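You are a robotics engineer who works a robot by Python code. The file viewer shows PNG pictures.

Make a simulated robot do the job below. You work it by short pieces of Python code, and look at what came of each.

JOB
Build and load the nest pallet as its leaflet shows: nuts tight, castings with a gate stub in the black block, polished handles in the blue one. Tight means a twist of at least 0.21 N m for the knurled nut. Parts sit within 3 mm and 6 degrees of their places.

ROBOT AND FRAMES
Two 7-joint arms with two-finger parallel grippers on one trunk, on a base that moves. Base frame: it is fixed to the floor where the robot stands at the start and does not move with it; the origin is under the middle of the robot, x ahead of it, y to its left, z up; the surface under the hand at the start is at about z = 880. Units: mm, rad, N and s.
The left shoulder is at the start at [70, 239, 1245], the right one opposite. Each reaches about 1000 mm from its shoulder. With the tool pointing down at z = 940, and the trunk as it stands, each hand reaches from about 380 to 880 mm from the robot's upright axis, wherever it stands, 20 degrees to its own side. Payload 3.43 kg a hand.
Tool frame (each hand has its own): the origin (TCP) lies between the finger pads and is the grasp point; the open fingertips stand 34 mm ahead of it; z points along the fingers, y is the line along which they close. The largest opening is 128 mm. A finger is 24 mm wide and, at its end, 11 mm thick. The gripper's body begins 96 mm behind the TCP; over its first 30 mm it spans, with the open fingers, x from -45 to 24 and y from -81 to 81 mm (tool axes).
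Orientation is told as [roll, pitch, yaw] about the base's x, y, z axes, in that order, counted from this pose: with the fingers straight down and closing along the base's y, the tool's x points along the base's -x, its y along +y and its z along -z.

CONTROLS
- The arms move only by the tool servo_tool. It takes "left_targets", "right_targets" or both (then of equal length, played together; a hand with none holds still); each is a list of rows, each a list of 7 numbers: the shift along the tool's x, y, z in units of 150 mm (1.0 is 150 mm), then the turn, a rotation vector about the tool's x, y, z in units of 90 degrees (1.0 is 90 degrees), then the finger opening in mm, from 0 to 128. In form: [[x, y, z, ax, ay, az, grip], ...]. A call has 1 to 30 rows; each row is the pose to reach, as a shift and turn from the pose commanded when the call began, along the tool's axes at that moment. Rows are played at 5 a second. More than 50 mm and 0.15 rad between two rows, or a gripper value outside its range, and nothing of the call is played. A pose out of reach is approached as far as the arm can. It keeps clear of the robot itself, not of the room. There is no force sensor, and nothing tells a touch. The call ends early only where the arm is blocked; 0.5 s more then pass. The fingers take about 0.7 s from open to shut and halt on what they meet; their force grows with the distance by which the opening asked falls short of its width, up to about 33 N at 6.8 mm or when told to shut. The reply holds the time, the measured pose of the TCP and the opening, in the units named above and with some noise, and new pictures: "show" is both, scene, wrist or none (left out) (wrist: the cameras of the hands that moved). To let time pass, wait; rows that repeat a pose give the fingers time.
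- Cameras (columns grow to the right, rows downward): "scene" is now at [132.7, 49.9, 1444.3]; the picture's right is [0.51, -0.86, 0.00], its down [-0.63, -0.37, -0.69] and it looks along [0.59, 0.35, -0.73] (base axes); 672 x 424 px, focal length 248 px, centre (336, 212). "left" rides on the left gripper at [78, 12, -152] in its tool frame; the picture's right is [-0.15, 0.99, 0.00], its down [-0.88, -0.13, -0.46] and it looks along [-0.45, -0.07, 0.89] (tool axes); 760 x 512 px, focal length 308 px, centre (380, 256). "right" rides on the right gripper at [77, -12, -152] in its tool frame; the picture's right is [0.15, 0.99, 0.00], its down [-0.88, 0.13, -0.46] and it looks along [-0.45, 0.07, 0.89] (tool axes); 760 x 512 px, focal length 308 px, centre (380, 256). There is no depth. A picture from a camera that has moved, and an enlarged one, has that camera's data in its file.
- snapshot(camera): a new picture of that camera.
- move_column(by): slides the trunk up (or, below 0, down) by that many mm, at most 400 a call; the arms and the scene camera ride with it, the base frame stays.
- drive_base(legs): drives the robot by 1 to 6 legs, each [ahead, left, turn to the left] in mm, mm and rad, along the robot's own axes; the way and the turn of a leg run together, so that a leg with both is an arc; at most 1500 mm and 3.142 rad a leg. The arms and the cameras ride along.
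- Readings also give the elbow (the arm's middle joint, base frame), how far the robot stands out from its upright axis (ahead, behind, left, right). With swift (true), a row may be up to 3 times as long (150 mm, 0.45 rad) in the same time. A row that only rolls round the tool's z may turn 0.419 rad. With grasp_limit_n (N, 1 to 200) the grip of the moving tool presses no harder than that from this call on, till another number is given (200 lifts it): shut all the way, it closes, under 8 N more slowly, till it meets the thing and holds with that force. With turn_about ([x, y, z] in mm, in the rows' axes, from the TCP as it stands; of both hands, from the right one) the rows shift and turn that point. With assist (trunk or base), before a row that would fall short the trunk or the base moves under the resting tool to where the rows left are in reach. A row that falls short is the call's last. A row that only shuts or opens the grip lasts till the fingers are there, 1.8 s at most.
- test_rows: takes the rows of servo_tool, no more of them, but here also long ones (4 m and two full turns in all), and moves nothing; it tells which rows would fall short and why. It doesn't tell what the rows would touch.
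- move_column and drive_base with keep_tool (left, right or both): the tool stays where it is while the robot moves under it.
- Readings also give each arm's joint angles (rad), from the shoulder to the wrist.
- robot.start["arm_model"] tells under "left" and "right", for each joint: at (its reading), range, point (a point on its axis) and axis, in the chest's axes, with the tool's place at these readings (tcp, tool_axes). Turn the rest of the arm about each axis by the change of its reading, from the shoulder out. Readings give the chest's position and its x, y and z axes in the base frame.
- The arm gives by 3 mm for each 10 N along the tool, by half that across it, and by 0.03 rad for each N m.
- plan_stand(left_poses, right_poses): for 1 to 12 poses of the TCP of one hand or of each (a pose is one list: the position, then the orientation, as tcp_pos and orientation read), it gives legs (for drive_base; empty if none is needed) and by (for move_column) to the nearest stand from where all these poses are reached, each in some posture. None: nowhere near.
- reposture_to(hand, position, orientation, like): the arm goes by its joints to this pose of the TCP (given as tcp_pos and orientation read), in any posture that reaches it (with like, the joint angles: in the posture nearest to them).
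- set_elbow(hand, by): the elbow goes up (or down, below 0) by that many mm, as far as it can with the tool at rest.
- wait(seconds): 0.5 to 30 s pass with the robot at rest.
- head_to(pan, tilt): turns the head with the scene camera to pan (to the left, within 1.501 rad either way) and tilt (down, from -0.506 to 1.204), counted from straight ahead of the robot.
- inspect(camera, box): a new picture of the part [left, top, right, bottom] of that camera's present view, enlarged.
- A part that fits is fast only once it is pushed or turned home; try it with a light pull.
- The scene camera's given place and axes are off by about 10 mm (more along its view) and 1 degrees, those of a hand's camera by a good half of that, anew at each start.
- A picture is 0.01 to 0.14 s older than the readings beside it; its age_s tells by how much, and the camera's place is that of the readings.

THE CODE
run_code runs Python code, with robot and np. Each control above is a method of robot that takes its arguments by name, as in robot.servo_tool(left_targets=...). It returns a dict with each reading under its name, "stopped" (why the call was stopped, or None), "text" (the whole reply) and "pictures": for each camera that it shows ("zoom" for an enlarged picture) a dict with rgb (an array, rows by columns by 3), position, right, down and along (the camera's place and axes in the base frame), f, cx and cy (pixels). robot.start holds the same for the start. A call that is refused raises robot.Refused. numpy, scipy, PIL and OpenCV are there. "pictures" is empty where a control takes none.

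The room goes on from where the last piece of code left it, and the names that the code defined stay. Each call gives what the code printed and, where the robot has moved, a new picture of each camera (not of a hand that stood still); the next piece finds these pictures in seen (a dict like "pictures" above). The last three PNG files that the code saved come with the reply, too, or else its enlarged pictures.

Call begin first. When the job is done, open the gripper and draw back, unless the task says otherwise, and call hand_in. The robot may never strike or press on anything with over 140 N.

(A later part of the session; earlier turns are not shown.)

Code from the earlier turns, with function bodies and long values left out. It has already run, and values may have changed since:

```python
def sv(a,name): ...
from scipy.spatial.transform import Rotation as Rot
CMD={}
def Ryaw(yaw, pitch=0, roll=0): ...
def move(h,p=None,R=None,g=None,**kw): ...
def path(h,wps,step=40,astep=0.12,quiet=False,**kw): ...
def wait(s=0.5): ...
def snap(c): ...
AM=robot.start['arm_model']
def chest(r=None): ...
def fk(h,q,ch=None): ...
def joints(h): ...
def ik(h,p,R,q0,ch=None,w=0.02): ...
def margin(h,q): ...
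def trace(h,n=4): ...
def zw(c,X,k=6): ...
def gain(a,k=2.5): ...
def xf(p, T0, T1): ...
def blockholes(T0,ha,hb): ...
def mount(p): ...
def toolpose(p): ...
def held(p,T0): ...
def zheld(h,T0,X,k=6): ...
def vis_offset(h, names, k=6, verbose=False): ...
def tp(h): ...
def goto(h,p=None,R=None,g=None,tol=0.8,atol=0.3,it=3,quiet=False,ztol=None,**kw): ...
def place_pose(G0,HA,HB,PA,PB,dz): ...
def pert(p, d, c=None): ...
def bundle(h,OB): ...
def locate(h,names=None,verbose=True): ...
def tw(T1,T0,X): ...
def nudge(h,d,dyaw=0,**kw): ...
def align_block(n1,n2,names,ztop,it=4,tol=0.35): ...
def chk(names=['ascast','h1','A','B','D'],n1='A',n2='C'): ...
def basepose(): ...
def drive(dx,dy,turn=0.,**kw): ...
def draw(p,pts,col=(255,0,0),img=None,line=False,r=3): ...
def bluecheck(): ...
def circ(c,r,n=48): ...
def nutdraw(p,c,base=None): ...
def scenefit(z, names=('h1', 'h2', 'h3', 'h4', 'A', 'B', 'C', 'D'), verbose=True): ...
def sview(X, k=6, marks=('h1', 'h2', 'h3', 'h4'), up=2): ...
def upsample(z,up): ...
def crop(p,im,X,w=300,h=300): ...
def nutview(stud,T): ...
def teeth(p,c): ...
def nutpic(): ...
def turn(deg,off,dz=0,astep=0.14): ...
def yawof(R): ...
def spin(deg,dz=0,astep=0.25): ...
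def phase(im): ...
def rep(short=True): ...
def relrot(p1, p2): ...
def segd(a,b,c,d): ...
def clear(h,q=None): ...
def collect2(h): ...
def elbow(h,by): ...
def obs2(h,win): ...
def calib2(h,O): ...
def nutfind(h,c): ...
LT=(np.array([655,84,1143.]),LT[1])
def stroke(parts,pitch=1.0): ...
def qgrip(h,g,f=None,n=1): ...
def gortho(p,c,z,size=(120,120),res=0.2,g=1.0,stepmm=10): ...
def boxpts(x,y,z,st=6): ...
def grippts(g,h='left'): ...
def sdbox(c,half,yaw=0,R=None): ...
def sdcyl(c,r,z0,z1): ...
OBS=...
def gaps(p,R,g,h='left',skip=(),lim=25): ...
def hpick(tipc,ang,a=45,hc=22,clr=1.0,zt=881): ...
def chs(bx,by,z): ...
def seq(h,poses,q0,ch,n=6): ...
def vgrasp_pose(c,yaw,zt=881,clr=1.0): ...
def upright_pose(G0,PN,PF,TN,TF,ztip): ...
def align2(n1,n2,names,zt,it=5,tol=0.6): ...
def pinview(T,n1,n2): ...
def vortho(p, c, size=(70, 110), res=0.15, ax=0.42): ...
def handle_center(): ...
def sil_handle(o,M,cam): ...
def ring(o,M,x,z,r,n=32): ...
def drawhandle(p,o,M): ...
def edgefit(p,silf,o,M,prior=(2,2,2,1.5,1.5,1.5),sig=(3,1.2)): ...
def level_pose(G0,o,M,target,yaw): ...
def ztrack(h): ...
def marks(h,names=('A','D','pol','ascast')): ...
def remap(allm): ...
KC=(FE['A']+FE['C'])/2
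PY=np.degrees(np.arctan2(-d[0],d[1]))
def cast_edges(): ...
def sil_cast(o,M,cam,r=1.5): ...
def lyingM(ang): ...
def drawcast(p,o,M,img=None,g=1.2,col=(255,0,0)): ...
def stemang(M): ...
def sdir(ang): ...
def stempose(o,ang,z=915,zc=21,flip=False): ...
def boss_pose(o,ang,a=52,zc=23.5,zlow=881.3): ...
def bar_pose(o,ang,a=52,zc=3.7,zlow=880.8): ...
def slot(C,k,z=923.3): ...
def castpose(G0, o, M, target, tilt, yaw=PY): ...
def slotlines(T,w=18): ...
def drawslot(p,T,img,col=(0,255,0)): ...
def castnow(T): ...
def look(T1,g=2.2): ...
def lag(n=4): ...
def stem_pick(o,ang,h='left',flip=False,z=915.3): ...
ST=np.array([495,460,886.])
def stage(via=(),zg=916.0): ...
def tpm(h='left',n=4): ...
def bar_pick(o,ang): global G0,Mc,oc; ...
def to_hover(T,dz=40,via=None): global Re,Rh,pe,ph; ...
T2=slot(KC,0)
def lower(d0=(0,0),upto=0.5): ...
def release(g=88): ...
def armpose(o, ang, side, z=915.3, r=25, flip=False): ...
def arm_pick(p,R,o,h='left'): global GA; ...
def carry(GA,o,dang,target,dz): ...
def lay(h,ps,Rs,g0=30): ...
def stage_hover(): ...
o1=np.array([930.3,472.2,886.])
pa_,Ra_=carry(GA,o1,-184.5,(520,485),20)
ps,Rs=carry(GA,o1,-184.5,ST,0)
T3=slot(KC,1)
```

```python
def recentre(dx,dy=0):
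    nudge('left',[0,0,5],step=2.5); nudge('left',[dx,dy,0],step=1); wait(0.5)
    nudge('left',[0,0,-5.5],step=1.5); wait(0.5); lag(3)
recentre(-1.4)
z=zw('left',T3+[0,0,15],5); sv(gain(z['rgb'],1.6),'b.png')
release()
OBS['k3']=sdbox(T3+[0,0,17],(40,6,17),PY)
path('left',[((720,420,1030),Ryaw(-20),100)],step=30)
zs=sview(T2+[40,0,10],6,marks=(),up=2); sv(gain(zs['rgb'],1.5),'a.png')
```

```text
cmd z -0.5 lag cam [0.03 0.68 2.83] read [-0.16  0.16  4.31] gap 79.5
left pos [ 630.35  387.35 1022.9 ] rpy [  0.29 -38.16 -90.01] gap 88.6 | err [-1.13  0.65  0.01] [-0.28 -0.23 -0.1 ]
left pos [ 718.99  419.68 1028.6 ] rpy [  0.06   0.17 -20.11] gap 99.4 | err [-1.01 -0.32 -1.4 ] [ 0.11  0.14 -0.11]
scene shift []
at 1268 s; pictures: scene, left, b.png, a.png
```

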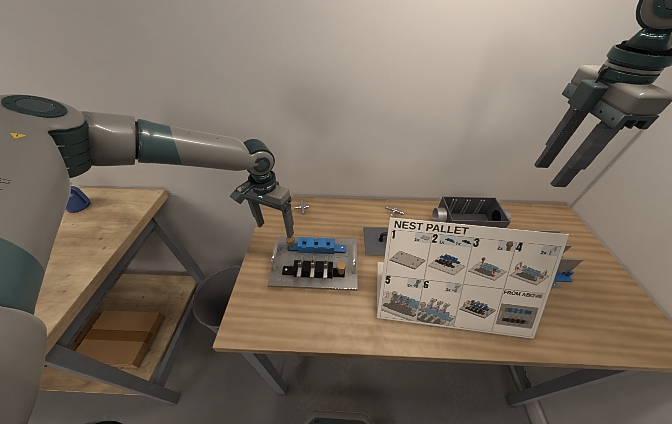

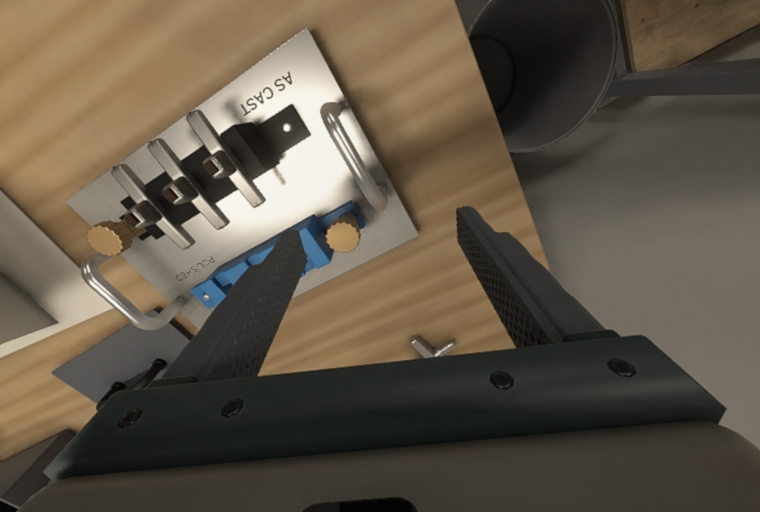

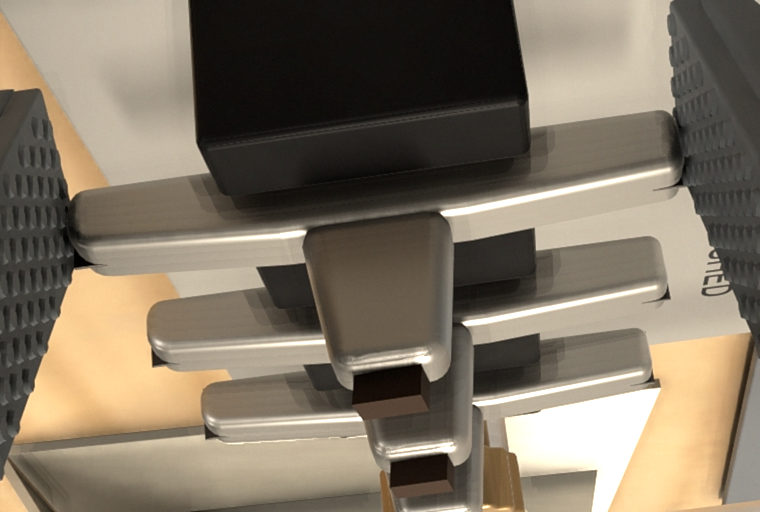

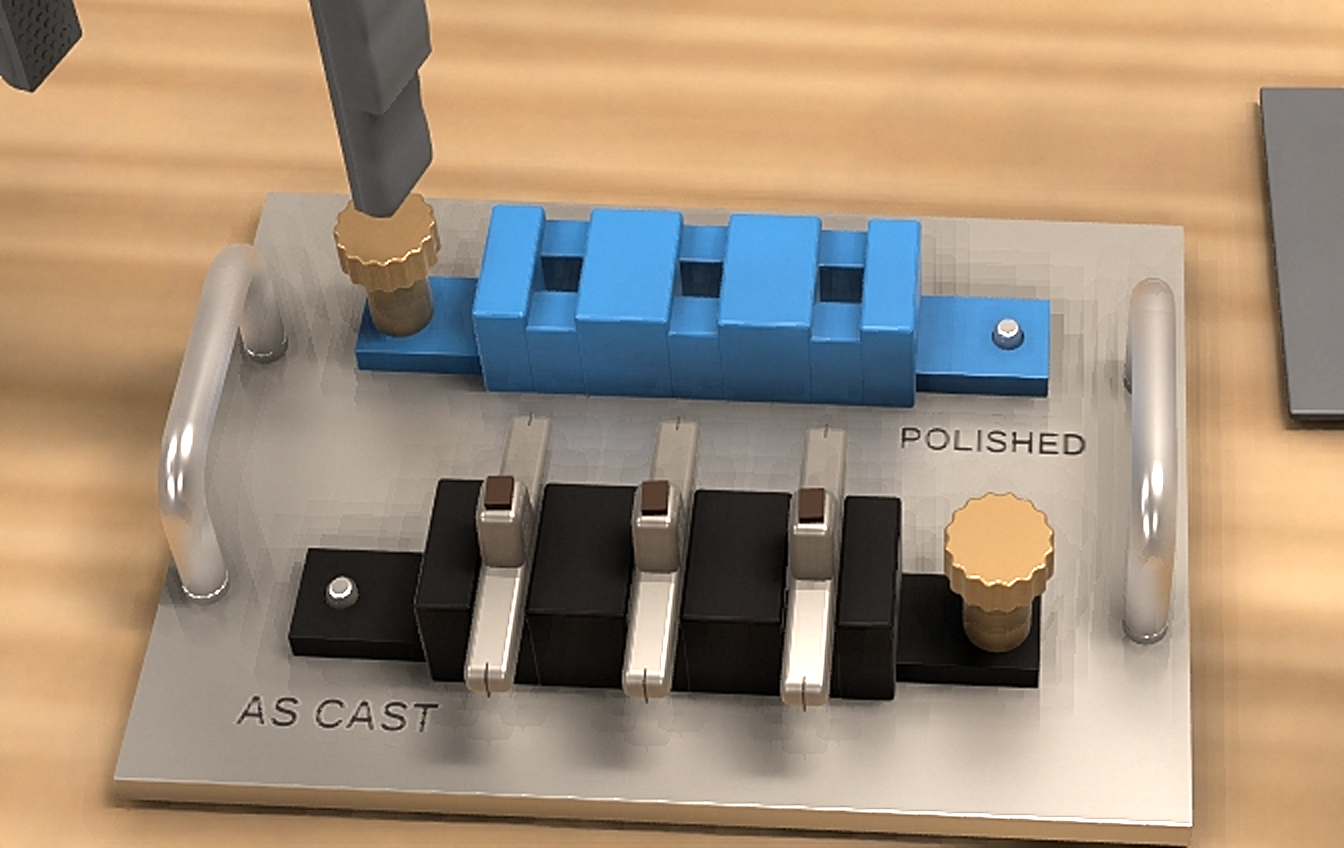

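```python
path('left',[((640,470,1030),Ryaw(-20),100)],step=30)
drive(88,0)
print(joints('right'),clear('right'),chest()[0] if isinstance(chest(),tuple) else chest())
z5=zw('right',(926,-26,886),6); z6=zw('right',(768,-309,886),6)
sv(np.hstack([gortho(z5,(926,-26),892,(110,110),0.16,1.0),gortho(z6,(768,-309),892,(110,110),0.16,1.0)]),'a.png')
s=snap('right'); sv(gortho(s,(780,-100),885,(480,700),0.6,1.0,50),'b.png')
print(np.array(AM['right']['range']))
```

```text
left pos [ 638.39  472.82 1029.1 ] rpy [  0.06   0.17 -20.11] gap 99.4 | err [-1.61  2.82 -0.9 ] [ 0.11  0.14 -0.11]
base (array([171.03, 187.4 ]), np.float64(0.34377467707849424)) L [ 730.36  471.73 1029.91] R [ 723.39 -200.52 1336.32] out [618.0, 299.0, 611.0, 671.0]
[ 2.26  1.01 -2.05  1.8   1.94 -1.61 -0.86] {'upper': 422, 'fore': 419, 'hand': 214, 'cam': 358} [ 174.67  189.46 1396.8 ]
[[-1.15  2.97]
 [-0.4   2.57]
 [-2.57  2.57]
 [ 0.03  2.51]
 [-2.86  2.86]
 [-2.01  2.01]
 [-3.    3.  ]]
at 1274 s; pictures: scene, right, left, a.png, b.png
```

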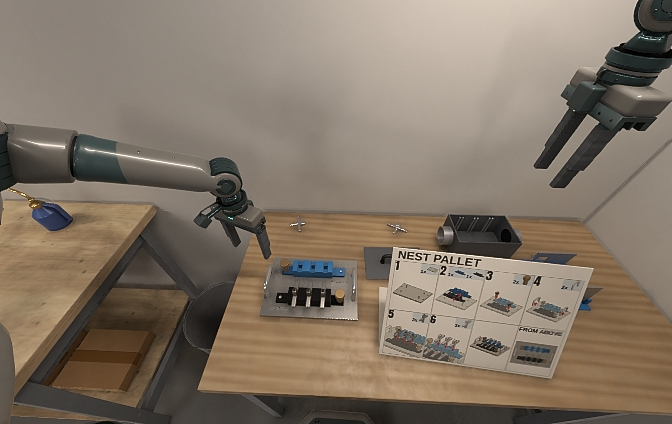

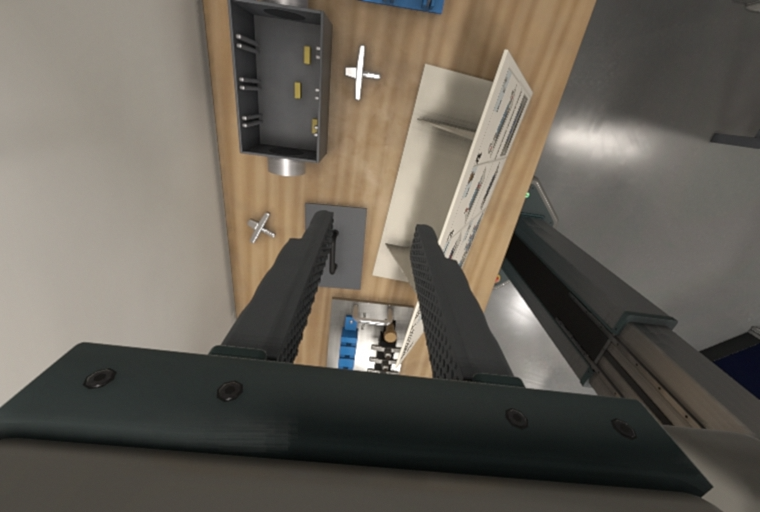

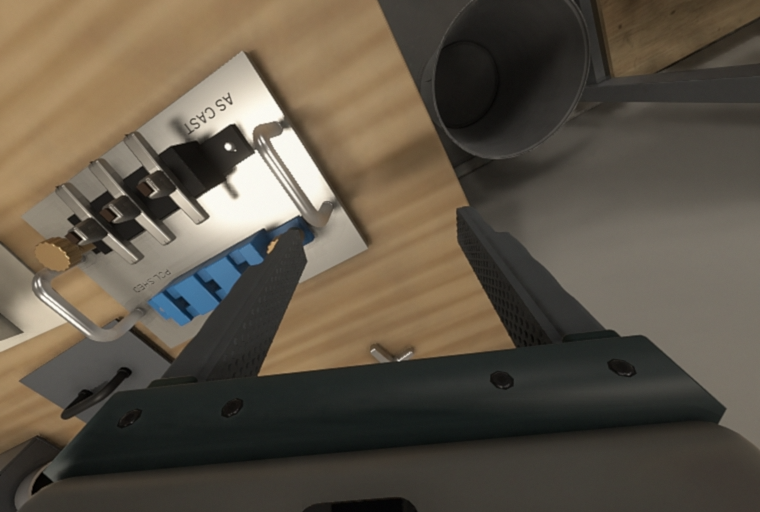

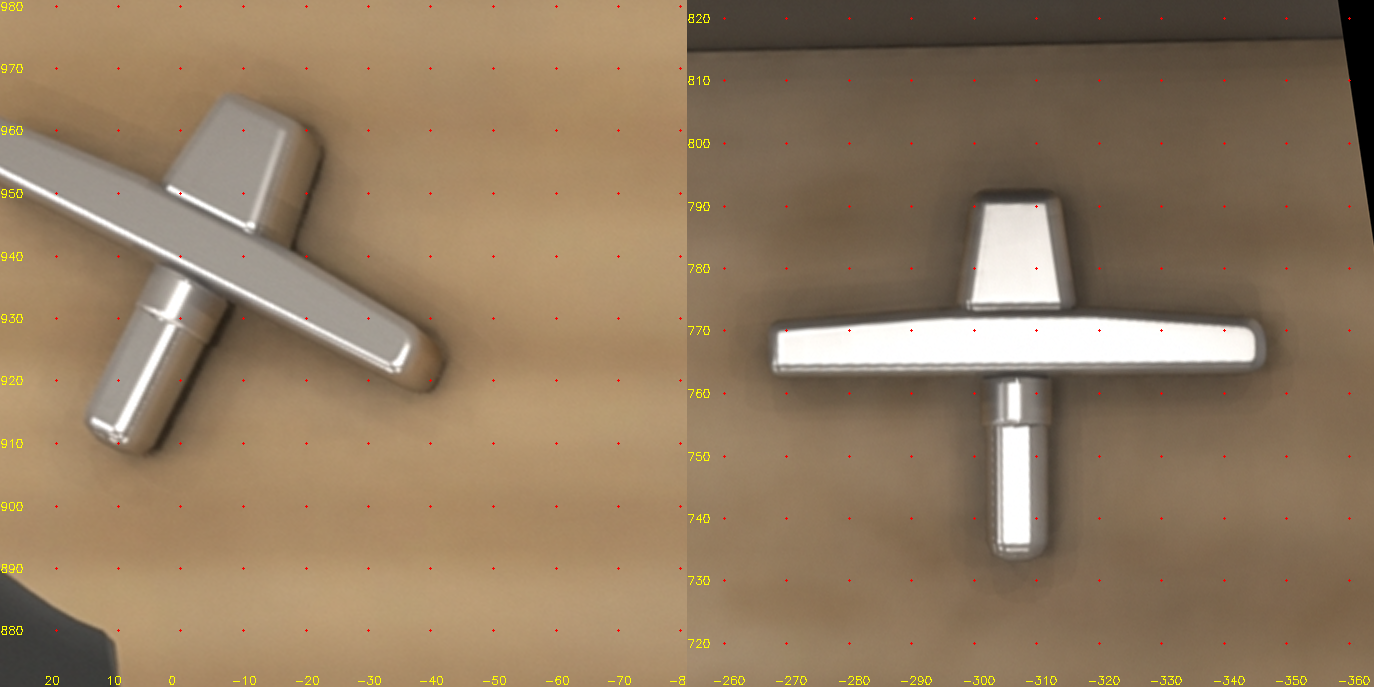

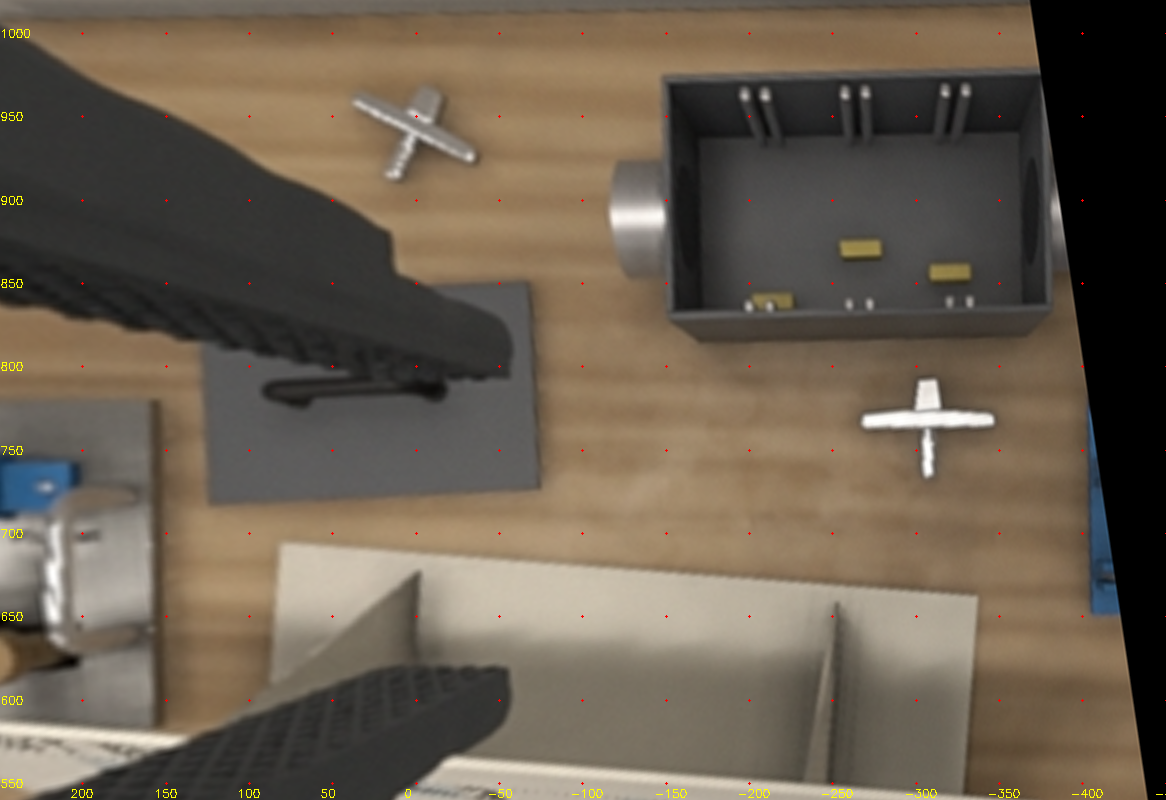

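```python
def seqc(h,poses,q0,ch,n=6,g=30,skip=('table',)):
    q=np.array(q0,float); pp,Rp=poses[0]
    for p,R in poses:
        rv=Rot.from_matrix(Rp.T@R).as_rotvec(); mm=9; cl=999; gg=[]
        for s in np.linspace(0,1,n+1)[1:]:
            ps_,Rs_=pp+(np.array(p)-pp)*s,Rp@Rot.from_rotvec(rv*s).as_matrix()
            q,e=ik(h,ps_,Rs_,q,ch); mm=min(mm,margin(h,q).min())
            pts=fk(h,q,ch)[2]; cl=min(cl,segd(pts[1],pts[3],*LT),segd(pts[3],pts[4],*LT),segd(pts[4],pts[5],*LT)); gg+=gaps(ps_,Rs_,g,h,skip,40)
        print('  ',np.round(p),q,'err',round(e,1),'mg',round(mm,2),'elb',pts[3].round(),'wr',pts[5].round(),'leaf',round(cl),sorted(gg)[:2]); pp,Rp=np.array(p,float),R
o5=np.array([936.3,-2,886.]); a5=155; o6=np.array([762.7,-306.8,886.]); a6=180
p5,R5=stempose(o5,a5,915.3); p6,R6=stempose(o6,a6,915.3,flip=True)
print('c6'); seqc('right',[CMD['right'],((760,-300,1250),Ryaw(135)),((750,-307,1200),R6),(p6+[0,0,35],R6),(p6,R6),(p6+[0,0,15],R6),((750,-150,935),R6),((765,-115,935),R6),((790,-100,985),R6),((825,50,985),R6),((830,190,935),R6)],joints('right'),chest())
print('c5'); seqc('right',[CMD['right'],((830,-100,1250),Ryaw(45)),((880,0,1150),R5),(p5+[0,0,35],R5),(p5,R5),((900,150,935),R5),((830,290,935),R5)],joints('right'),chest())
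```

```text
c6
   [ 723. -201. 1336.] [ 2.26  1.   -2.05  1.79  1.94 -1.61 -0.86] err 0.0 mg 0.4 elb [ 449. -398. 1546.] wr [ 723. -202. 1572.] leaf 418 []
   [ 760 -300 1250] [ 2.08  1.09 -2.06  1.61  1.79 -1.53 -1.9 ] err 0.0 mg 0.4 elb [ 444. -420. 1491.] wr [ 760. -300. 1486.] leaf 346 []
   [ 750 -307 1200] [ 2.    1.14 -2.06  1.65  1.74 -1.46 -2.67] err 0.0 mg 0.33 elb [ 436. -429. 1467.] wr [ 750. -307. 1436.] leaf 304 []
   [ 742. -307.  950.] [ 1.56  1.04 -2.16  1.53  1.59 -0.97 -2.65] err 0.0 mg 0.34 elb [ 480. -409. 1375.] wr [ 742. -307. 1186.] leaf 110 []
   [ 742. -307.  915.] [ 1.49  1.01 -2.16  1.48  1.59 -0.91 -2.66] err 0.0 mg 0.34 elb [ 490. -401. 1357.] wr [ 742. -307. 1151.] leaf 88 [(24.1, 'rail', 'rack'), (29.4, 'rail', 'rack')]
   [ 742. -307.  930.] [ 1.52  1.02 -2.16  1.5   1.59 -0.94 -2.66] err 0.0 mg 0.34 elb [ 486. -404. 1365.] wr [ 742. -307. 1166.] leaf 90 [(26.3, 'rail', 'rack'), (28.6, 'rail', 'rack')]
   [ 750 -150  935] [ 1.53  0.82 -2.15  1.67  1.46 -0.97 -2.24] err 0.0 mg 0.4 elb [ 554. -346. 1365.] wr [ 750. -150. 1171.] leaf 99 [(38.6, 'wrist', 'leaflet'), (39.3, 'wrist', 'leaflet')]
   [ 765 -115  935] [ 1.52  0.74 -2.14  1.64  1.48 -0.98 -2.2 ] err 0.0 mg 0.41 elb [ 575. -320. 1361.] wr [ 765. -115. 1171.] leaf 110 [(7.0, 'finger', 'lid'), (12.8, 'finger', 'lid')]
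   [ 790 -100  985] [ 1.59  0.71 -2.1   1.62  1.56 -1.06 -2.23] err 0.0 mg 0.44 elb [ 584. -311. 1387.] wr [ 790. -100. 1221.] leaf 126 [(5.6, 'finger', 'lid'), (8.5, 'tip', 'lid')]
   [825  50 985] [ 1.55  0.4  -2.04  1.45  1.61 -1.1  -2.1 ] err 0.0 mg 0.47 elb [ 646. -193. 1373.] wr [ 825.   50. 1221.] leaf 167 [(17.3, 'finger', 'box'), (25.0, 'tip', 'lid')]
   [830 190 935] [ 1.43  0.09 -2.02  1.17  1.62 -1.1  -2.04] err 0.0 mg 0.49 elb [ 664.  -62. 1323.] wr [ 830.  190. 1171.] leaf 150 [(0.0, 'tip', 'lid'), (0.3, 'tip', 'lid')]
c5
   [ 723. -201. 1336.] [ 2.26  1.   -2.05  1.79  1.94 -1.61 -0.86] err 0.0 mg 0.4 elb [ 449. -398. 1546.] wr [ 723. -202. 1572.] leaf 418 []
   [ 830 -100 1250] [ 2.05  0.67 -2.12  1.54  1.95 -1.36 -0.06] err 0.0 mg 0.44 elb [ 562. -298. 1544.] wr [ 830. -100. 1486.] leaf 382 []
   [ 880    0 1150] [ 1.92  0.38 -2.26  1.35  2.05 -1.14  1.18] err 0.0 mg 0.3 elb [ 631. -190. 1513.] wr [ 880.    0. 1386.] leaf 331 []
   [917.   7. 950.] [ 1.54  0.24 -2.28  0.95  2.   -0.99  1.03] err 0.0 mg 0.28 elb [ 662. -130. 1360.] wr [ 917.    7. 1186.] leaf 205 [(20.9, 'wrist', 'wall'), (21.3, 'rail', 'wall')]
   [917.   7. 915.] [ 1.47  0.22 -2.27  0.87  2.   -0.97  1.  ] err 0.0 mg 0.29 elb [ 660. -119. 1331.] wr [ 917.    7. 1151.] leaf 177 [(20.9, 'wrist', 'wall'), (20.9, 'wrist', 'wall')]
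   [900 150 935] [ 1.49  0.   -2.27  0.84  2.01 -1.01  1.18] err 0.0 mg 0.29 elb [ 666.  -27. 1339.] wr [ 900.  150. 1171.] leaf 180 [(23.8, 'wrist', 'wall'), (24.2, 'rail', 'wall')]
   [830 290 935] [ 1.5  -0.21 -2.29  0.9   1.99 -0.99  1.45] err 0.0 mg 0.19 elb [ 652.   61. 1345.] wr [ 830.  290. 1171.] leaf 172 [(31.7, 'tip', 'plate'), (37.3, 'finger', 'plate')]
at 1274 s; pictures: none, as the robot has not moved
```

```python
CMD['right']=tpm('right',2)
path('right',[((830,-100,1250),Ryaw(45),50),((880,0,1150),R5,50)],step=35); print(joints('right'),clear('right'))
path('right',[((905,7,1030),R5,50)],step=25); print(joints('right'),clear('right'))
goto('right',p5+[0,0,35],R5,50,step=15,it=2); print(joints('right'),clear('right'))
z=zw('right',o5,4)
sv(gortho(z,o5[:2],892,(100,100),0.125,1.1),'b.png')
```

```text
right pos [ 880.53   -1.57 1153.  ] rpy [ -0.06  -0.23 -24.98] gap 50.3 | err [ 0.53 -1.57  3.  ] [-0.15 -0.18  0.02]
[ 1.9   0.43 -2.19  1.38  1.98 -1.18  1.22] {'upper': 348, 'fore': 331, 'hand': 229, 'cam': 214}
right pos [ 906.07    9.49 1031.1 ] rpy [ -0.11  -0.11 -24.98] gap 50.3 | err [1.07 2.49 1.1 ] [-0.15 -0.06  0.02]
[ 1.66  0.35 -2.15  1.18  1.88 -1.1   1.17] {'upper': 266, 'fore': 252, 'hand': 254, 'cam': 169}
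right at [917.05   5.23 948.59] camerr [-0.21 -1.64 -1.71] [-0.18  0.04 -0.06] readerr [ 1.   -0.94  0.5 ] gap 50.3 it 2
[ 1.5   0.29 -2.14  0.99  1.86 -1.04  1.07] {'upper': 206, 'fore': 196, 'hand': 266, 'cam': 181}
at 1284 s; pictures: scene, right, b.png
```

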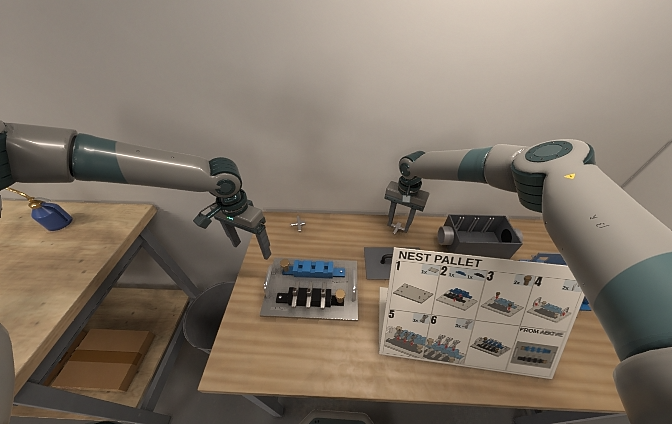

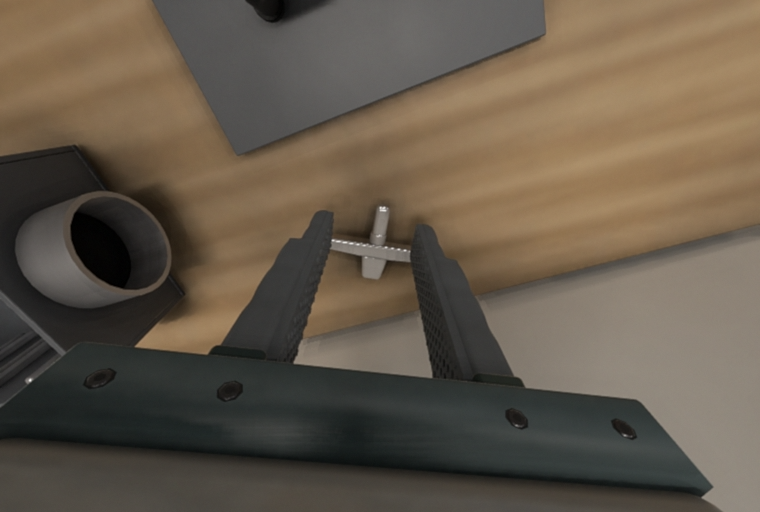

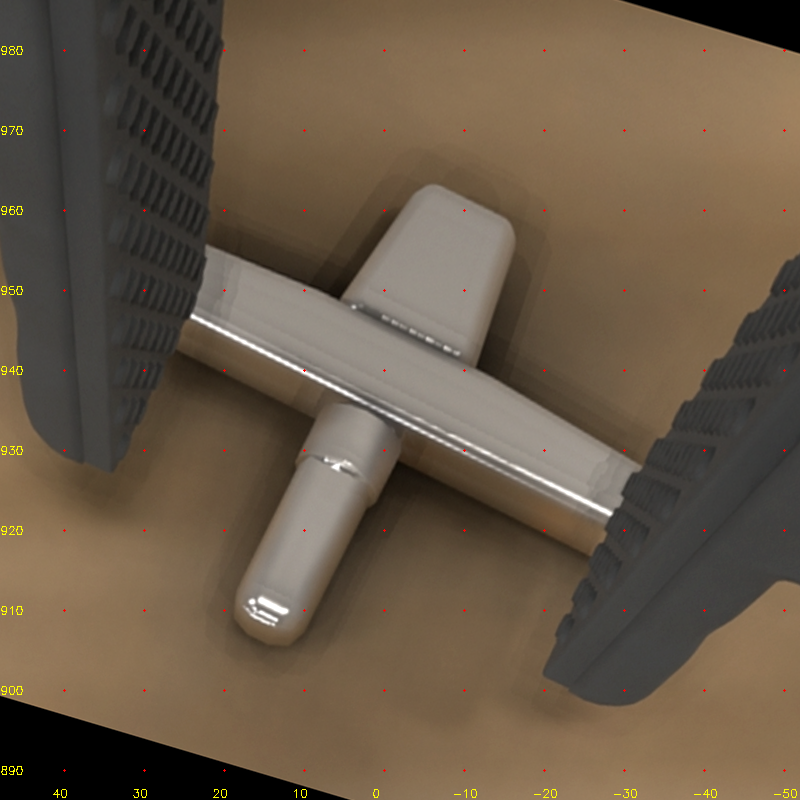

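```python
o5=np.array([935.3,1.3,886.]); a5=153.5
p5,R5=stempose(o5,a5,915.6)
zg=arm_pick(p5,R5,o5,'right')
```

```text
right at [915.36  10.26 916.62] camerr [-1.14 -0.41  1.02] [-0.35  0.    0.06] readerr [ 0.44 -0.81  0.6 ] gap 26.4 it 2
right pos [915.33  10.08 914.4 ] rpy [ -0.4   -0.06 -26.47] gap 9.8 | err [-1.17 -0.59 -1.2 ] [-0.38  0.13  0.03]
right pos [917.1   9.7 915.9] rpy [ -0.46   0.11 -26.41] gap 9.7 | err [ 0.6  -0.97  0.3 ] [-0.36  0.31  0.09]
right pos [915.75  10.37 935.9 ] rpy [ -0.46   0.11 -26.41] gap 9.7 | err [-0.76 -0.3   0.3 ] [-0.36  0.31  0.09]
at 1296 s; pictures: scene, right, a.png
```

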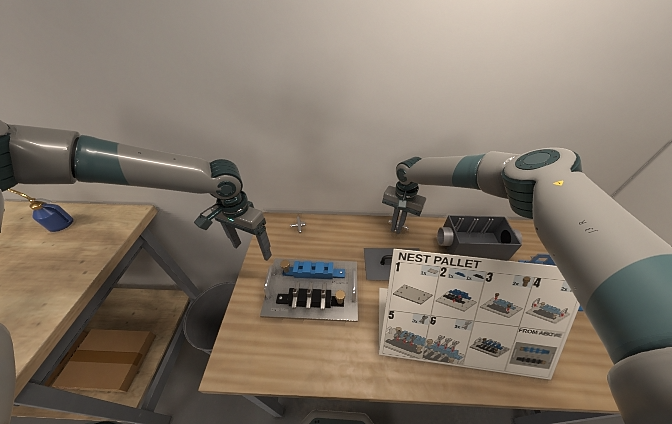

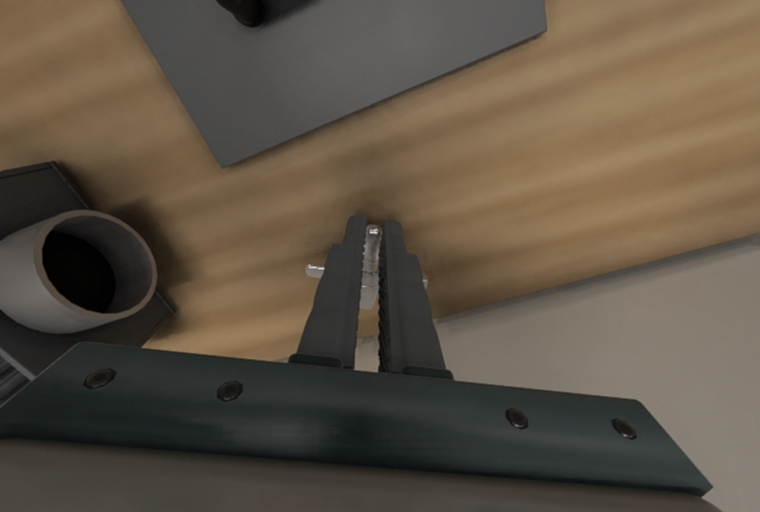

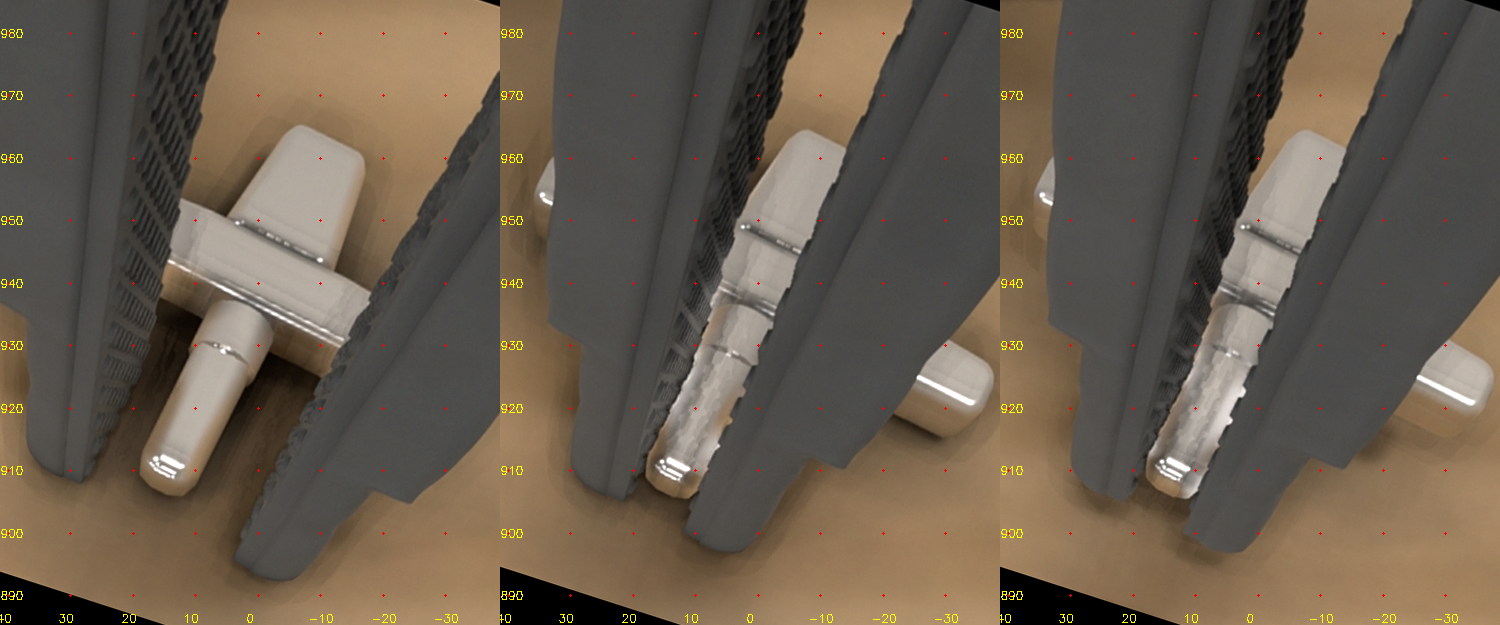

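```python
path('left',[((640,520,1030),Ryaw(-20),100)],step=30)
pd=np.array([825,300,zg]); 
path('right',[((900,130,936),None,None),((870,220,936),None,None),(pd+[0,0,18],None,None)],step=12); print(joints('right'),clear('right'))
lay('right',pd,R5)
o5=pd-sdir(a5)*21; o5[2]=886; OBS['c5']=sdbox(o5,(31,40,6),a5); print(o5)
z=zw('right',o5,4); sv(gortho(z,o5[:2],892,(100,100),0.16,1.1),'b.png')
path('right',[((825,250,1060),None,50),((840,100,1150),None,50)],step=25); print(joints('right'),clear('right'))
seqc('right',[CMD['right'],((830,-100,1230),Ryaw(45)),((760,-300,1230),Ryaw(135)),((750,-307,1150),R6),(p6+[0,0,35],R6),(p6,R6)],joints('right'),chest())
```

```text
left pos [ 641.83  519.01 1029.3 ] rpy [ -0.06   0.17 -20.23] gap 99.4 | err [ 1.83 -0.99 -0.7 ] [ 0.01  0.18 -0.23]
right pos [824.52 297.36 933.5 ] rpy [ -0.46   0.11 -26.41] gap 9.7 | err [-0.48 -2.64 -0.4 ] [-0.36  0.31  0.09]
[ 1.44 -0.16 -2.11  0.94  1.77 -1.08  1.55] {'upper': 184, 'fore': 159, 'hand': 269, 'cam': 272}
right at [824.44 299.45 920.57] camerr [-0.56 -0.55  0.67] [ 0.06 -0.09  0.03] readerr [-0.19 -0.84  0.9 ] gap 9.7 it 1
[843.79 290.63 886.  ]
right pos [ 840.34   98.25 1151.6 ] rpy [  0.06  -0.06 -26.36] gap 50.6 | err [ 0.34 -1.75  1.6 ] [ 0.03 -0.08  0.14]
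[ 1.82  0.35 -2.01  1.48  1.84 -1.24  1.5 ] {'upper': 332, 'fore': 305, 'hand': 182, 'cam': 195}
   [ 840.  100. 1150.] [ 1.81  0.33 -2.01  1.46  1.85 -1.25  1.5 ] err 0.0 mg 0.55 elb [ 648. -160. 1485.] wr [ 840.  100. 1386.] leaf 305 []
   [ 830 -100 1230] [ 1.9   0.72 -1.93  1.56  1.82 -1.45 -0.01] err 0.0 mg 0.56 elb [ 568. -311. 1500.] wr [ 830. -100. 1466.] leaf 315 []
   [ 760 -300 1230] [ 1.92  1.13 -1.89  1.62  1.72 -1.56 -1.89] err 0.0 mg 0.44 elb [ 445. -424. 1463.] wr [ 760. -300. 1466.] leaf 322 []
   [ 750 -307 1150] [ 1.79  1.16 -1.92  1.66  1.65 -1.42 -2.66] err 0.0 mg 0.34 elb [ 439. -431. 1433.] wr [ 750. -307. 1386.] leaf 259 []
   [ 742. -307.  950.] [ 1.46  1.07 -2.01  1.53  1.53 -1.03 -2.66] err 0.0 mg 0.34 elb [ 471. -412. 1360.] wr [ 742. -307. 1186.] leaf 105 []
   [ 742. -307.  915.] [ 1.4   1.03 -2.02  1.47  1.53 -0.97 -2.67] err 0.0 mg 0.33 elb [ 480. -403. 1343.] wr [ 742. -307. 1151.] leaf 83 [(24.1, 'rail', 'rack'), (29.4, 'rail', 'rack')]
at 1315 s; pictures: scene, right, left, b.png
```

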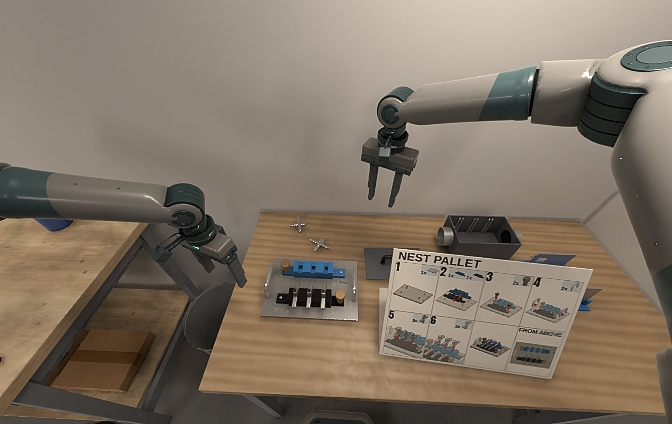

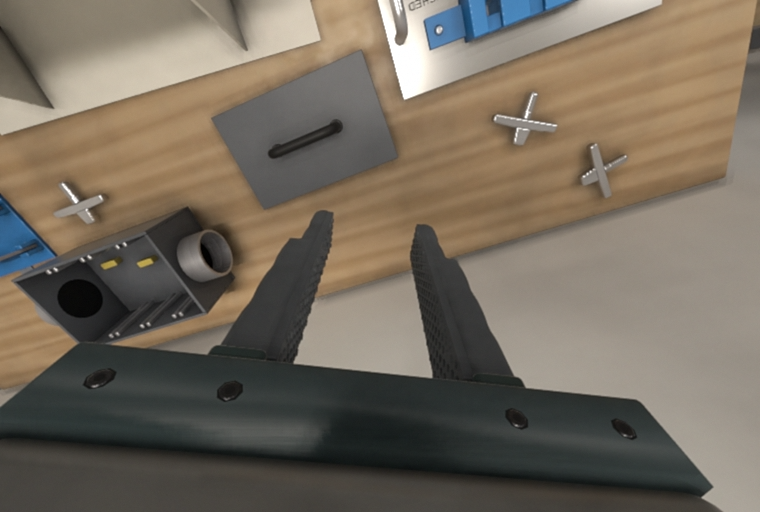

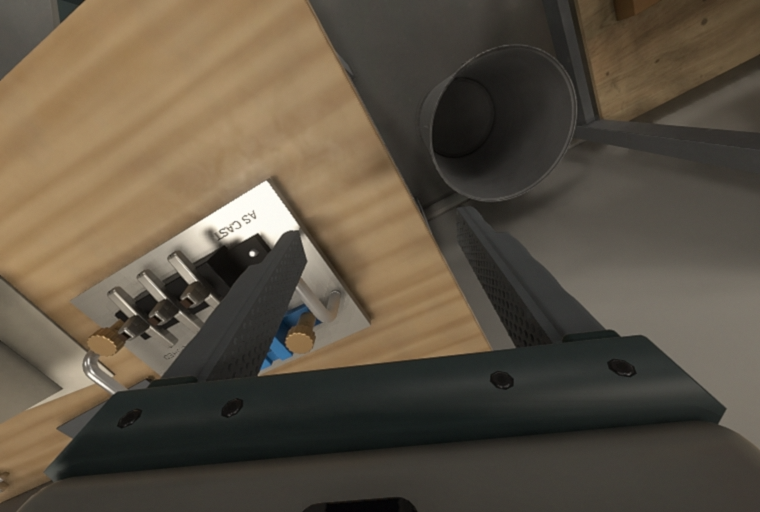

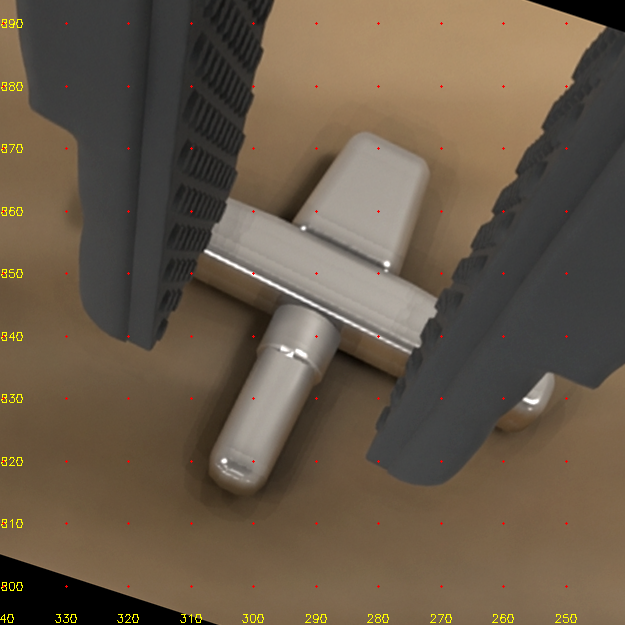

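```python
def stempose2(o,ang,pitch,zlow=881.5,zc=21,flip=True):
    R=Ryaw(ang if flip else ang-180,pitch); tip=np.array([o[0],o[1],0.])+sdir(ang)*zc; tip[2]=zlow+12*abs(np.sin(np.radians(pitch)))
    return tip-R[:,2]*34,R
p6,R6=stempose2(o6,180,-8); print(p6,R6[:,2],gaps(p6,R6,50,'right',lim=45))
path('right',[((830,-100,1230),Ryaw(45),50),((775,-290,1230),Ryaw(135),50),((755,-307,1170),R6,50)],step=35,astep=0.14); print(joints('right'),clear('right'),chest()[0])
path('right',[(p6+[3,0,130],R6,50)],step=25); elbow('right',60); print(chest()[0])
path('right',[(p6+[0,0,70],R6,50)],step=20); print(joints('right'),clear('right'),chest()[0])
z=zw('right',o6,4)
sv(gortho(z,o6[:2],892,(100,100),0.125,1.1),'b.png')
```

```text
[ 746.43 -306.8   916.84] [-0.14  0.   -0.99] [(1.5, 'tip', 'table'), (21.2, 'finger', 'table'), (21.7, 'rail', 'rack'), (43.2, 'rail', 'box'), (44.0, 'finger', 'box')]
right pos [ 752.42 -310.27 1167.  ] rpy [  -0.23   -7.79 -179.97] gap 50.6 | err [-2.58 -3.27 -3.  ] [ 0.23 -0.21  0.  ]
[ 1.8   1.09 -1.9   1.53  1.74 -1.57 -2.73] {'upper': 339, 'fore': 277, 'hand': 136, 'cam': 295} [ 174.07  188.6  1399.6 ]
right pos [ 747.78 -310.3  1042.5 ] rpy [  -0.23   -7.79 -179.97] gap 50.6 | err [-1.66 -3.5  -4.34] [ 0.23 -0.21  0.  ]
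elbow [ 469.88 -410.89 1397.3 ] [ 1.62  1.07 -1.98  1.5   1.68 -1.33 -2.74] {'upper': 295, 'fore': 185, 'hand': 141, 'cam': 245}
[ 174.2   190.88 1400.7 ]
right pos [ 747.4  -307.33  984.2 ] rpy [ -0.29  -8.02 179.86] gap 50.6 | err [ 0.97 -0.53 -2.64] [ 0.28  0.02 -0.18]
[ 1.5   1.03 -1.97  1.44  1.66 -1.23 -2.75] {'upper': 265, 'fore': 143, 'hand': 148, 'cam': 243} [ 174.32  190.94 1400.7 ]
at 1326 s; pictures: scene, right, b.png
```

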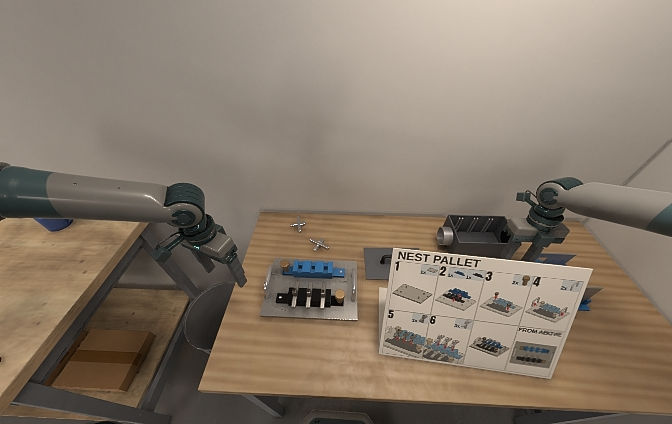

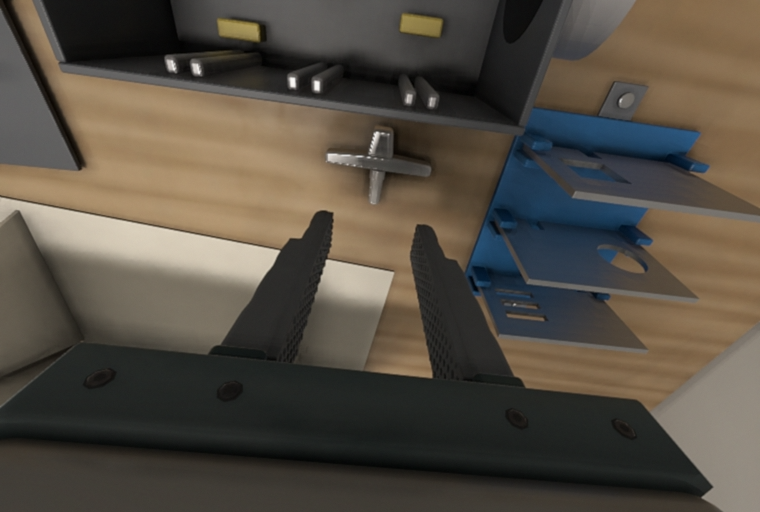

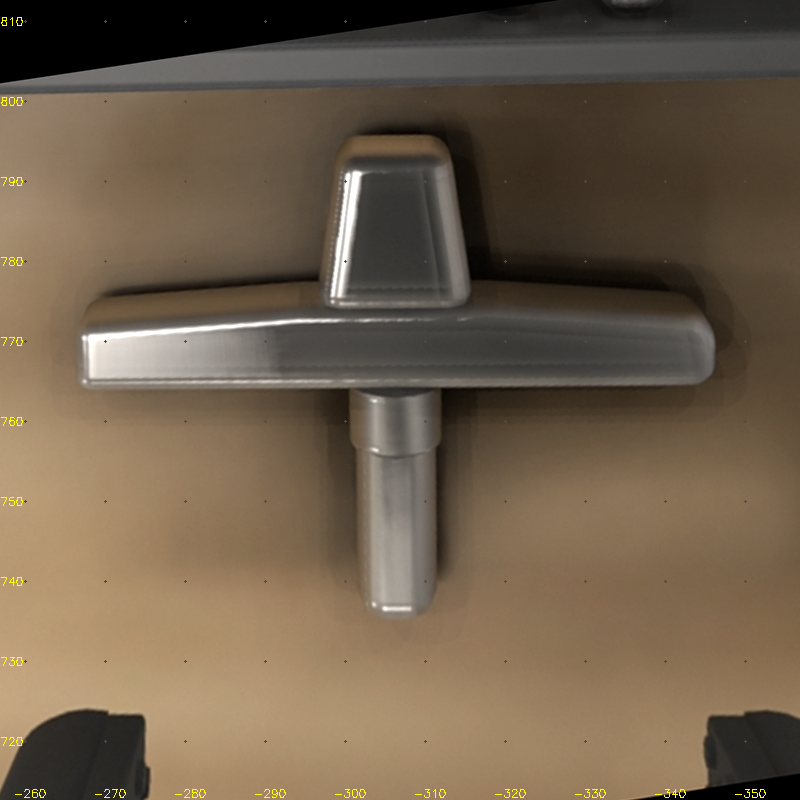

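```python
o6=np.array([763.8,-306.5,886.]); a6=180.3
p6,R6=stempose2(o6,a6,-8)
move('right',p6+[0,0,25],R6,34,step=12); print(joints('right'),clear('right'),chest()[0])
assert clear('right')['fore']>90
zg=arm_pick(p6,R6,o6,'right'); print(clear('right'))
Wp=[((752,-200,937),R6),((755,-150,945),R6),((760,-130,1010),R6),((820,-20,1010),R6),((835,120,1005),R6),((830,185,985),R6),((830,190,937),R6)]
seqc('right',[CMD['right']]+Wp,joints('right'),chest(),g=10)
print(OBS['lid'](np.array([[773,22,1000.]])),OBS['rack'](np.array([[700,-450,1100.]])))
```

```text
right pos [ 748.07 -305.65  939.5 ] rpy [ -0.46  -7.96 179.98] gap 34.5 | err [ 0.53  0.93 -2.34] [ 0.45 -0.03 -0.39]
[ 1.42  0.98 -1.98  1.37  1.66 -1.15 -2.77] {'upper': 239, 'fore': 114, 'hand': 154, 'cam': 251} [ 173.44  189.87 1402.9 ]
right at [ 748.34 -306.8   917.11] camerr [ 0.81 -0.22  0.27] [-0.12  0.23 -0.44] readerr [0.09 0.24 0.36] gap 26.7 it 2
right pos [ 748.23 -305.18  916.7 ] rpy [  0.11  -7.91 179.86] gap 9.8 | err [ 0.69  1.41 -0.14] [-0.11 -0.09 -0.42]
right pos [ 748.32 -305.21  916.7 ] rpy [  0.11  -7.91 179.86] gap 9.7 | err [ 0.79  1.38 -0.14] [-0.11 -0.09 -0.42]
right pos [ 749.36 -307.46  936.  ] rpy [  0.    -7.91 179.86] gap 9.7 | err [ 1.83 -0.87 -0.84] [ 0.   -0.09 -0.44]
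{'upper': 235, 'fore': 112, 'hand': 156, 'cam': 254}
   [ 748. -307.  937.] [ 1.42  0.97 -1.99  1.35  1.66 -1.15 -2.78] err 0.0 mg 0.23 elb [ 503. -388. 1346.] wr [ 780. -306. 1171.] leaf 113 []
   [ 752 -200  937] [ 1.43  0.86 -2.    1.49  1.6  -1.15 -2.51] err 0.0 mg 0.27 elb [ 539. -355. 1344.] wr [ 785. -200. 1171.] leaf 114 []
   [ 755 -150  945] [ 1.44  0.79 -1.99  1.54  1.59 -1.16 -2.4 ] err 0.0 mg 0.51 elb [ 559. -335. 1345.] wr [ 788. -150. 1179.] leaf 121 [(39.3, 'finger', 'box'), (39.6, 'finger', 'box')]
   [ 760 -130 1010] [ 1.55  0.8  -1.97  1.62  1.64 -1.26 -2.35] err 0.0 mg 0.58 elb [ 562. -336. 1379.] wr [ 793. -130. 1244.] leaf 135 [(40.0, 'finger', 'box')]
   [ 820  -20 1010] [ 1.52  0.52 -1.92  1.38  1.7  -1.29 -2.31] err 0.0 mg 0.61 elb [ 626. -238. 1367.] wr [ 853.  -20. 1244.] leaf 178 [(30.3, 'tip', 'box'), (30.5, 'finger', 'box')]
   [ 835  120 1005] [ 1.48  0.24 -1.89  1.2   1.73 -1.31 -2.22] err 0.0 mg 0.64 elb [ 661. -122. 1352.] wr [ 868.  120. 1239.] leaf 200 []
   [830 185 985] [ 1.44  0.1  -1.89  1.08  1.73 -1.3  -2.18] err 0.0 mg 0.5 elb [ 664.  -63. 1333.] wr [ 863.  185. 1219.] leaf 181 [(38.1, 'tip', 'lid'), (39.0, 'tip', 'lid')]
   [830 190 937] [ 1.36  0.06 -1.91  0.98  1.7  -1.25 -2.23] err 0.0 mg 0.46 elb [ 658.  -45. 1301.] wr [ 863.  190. 1171.] leaf 146 [(37.2, 'tip', 'plate'), (39.9, 'tip', 'c5')]
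[74.] [110.]
at 1339 s; pictures: scene, right, a.png
```

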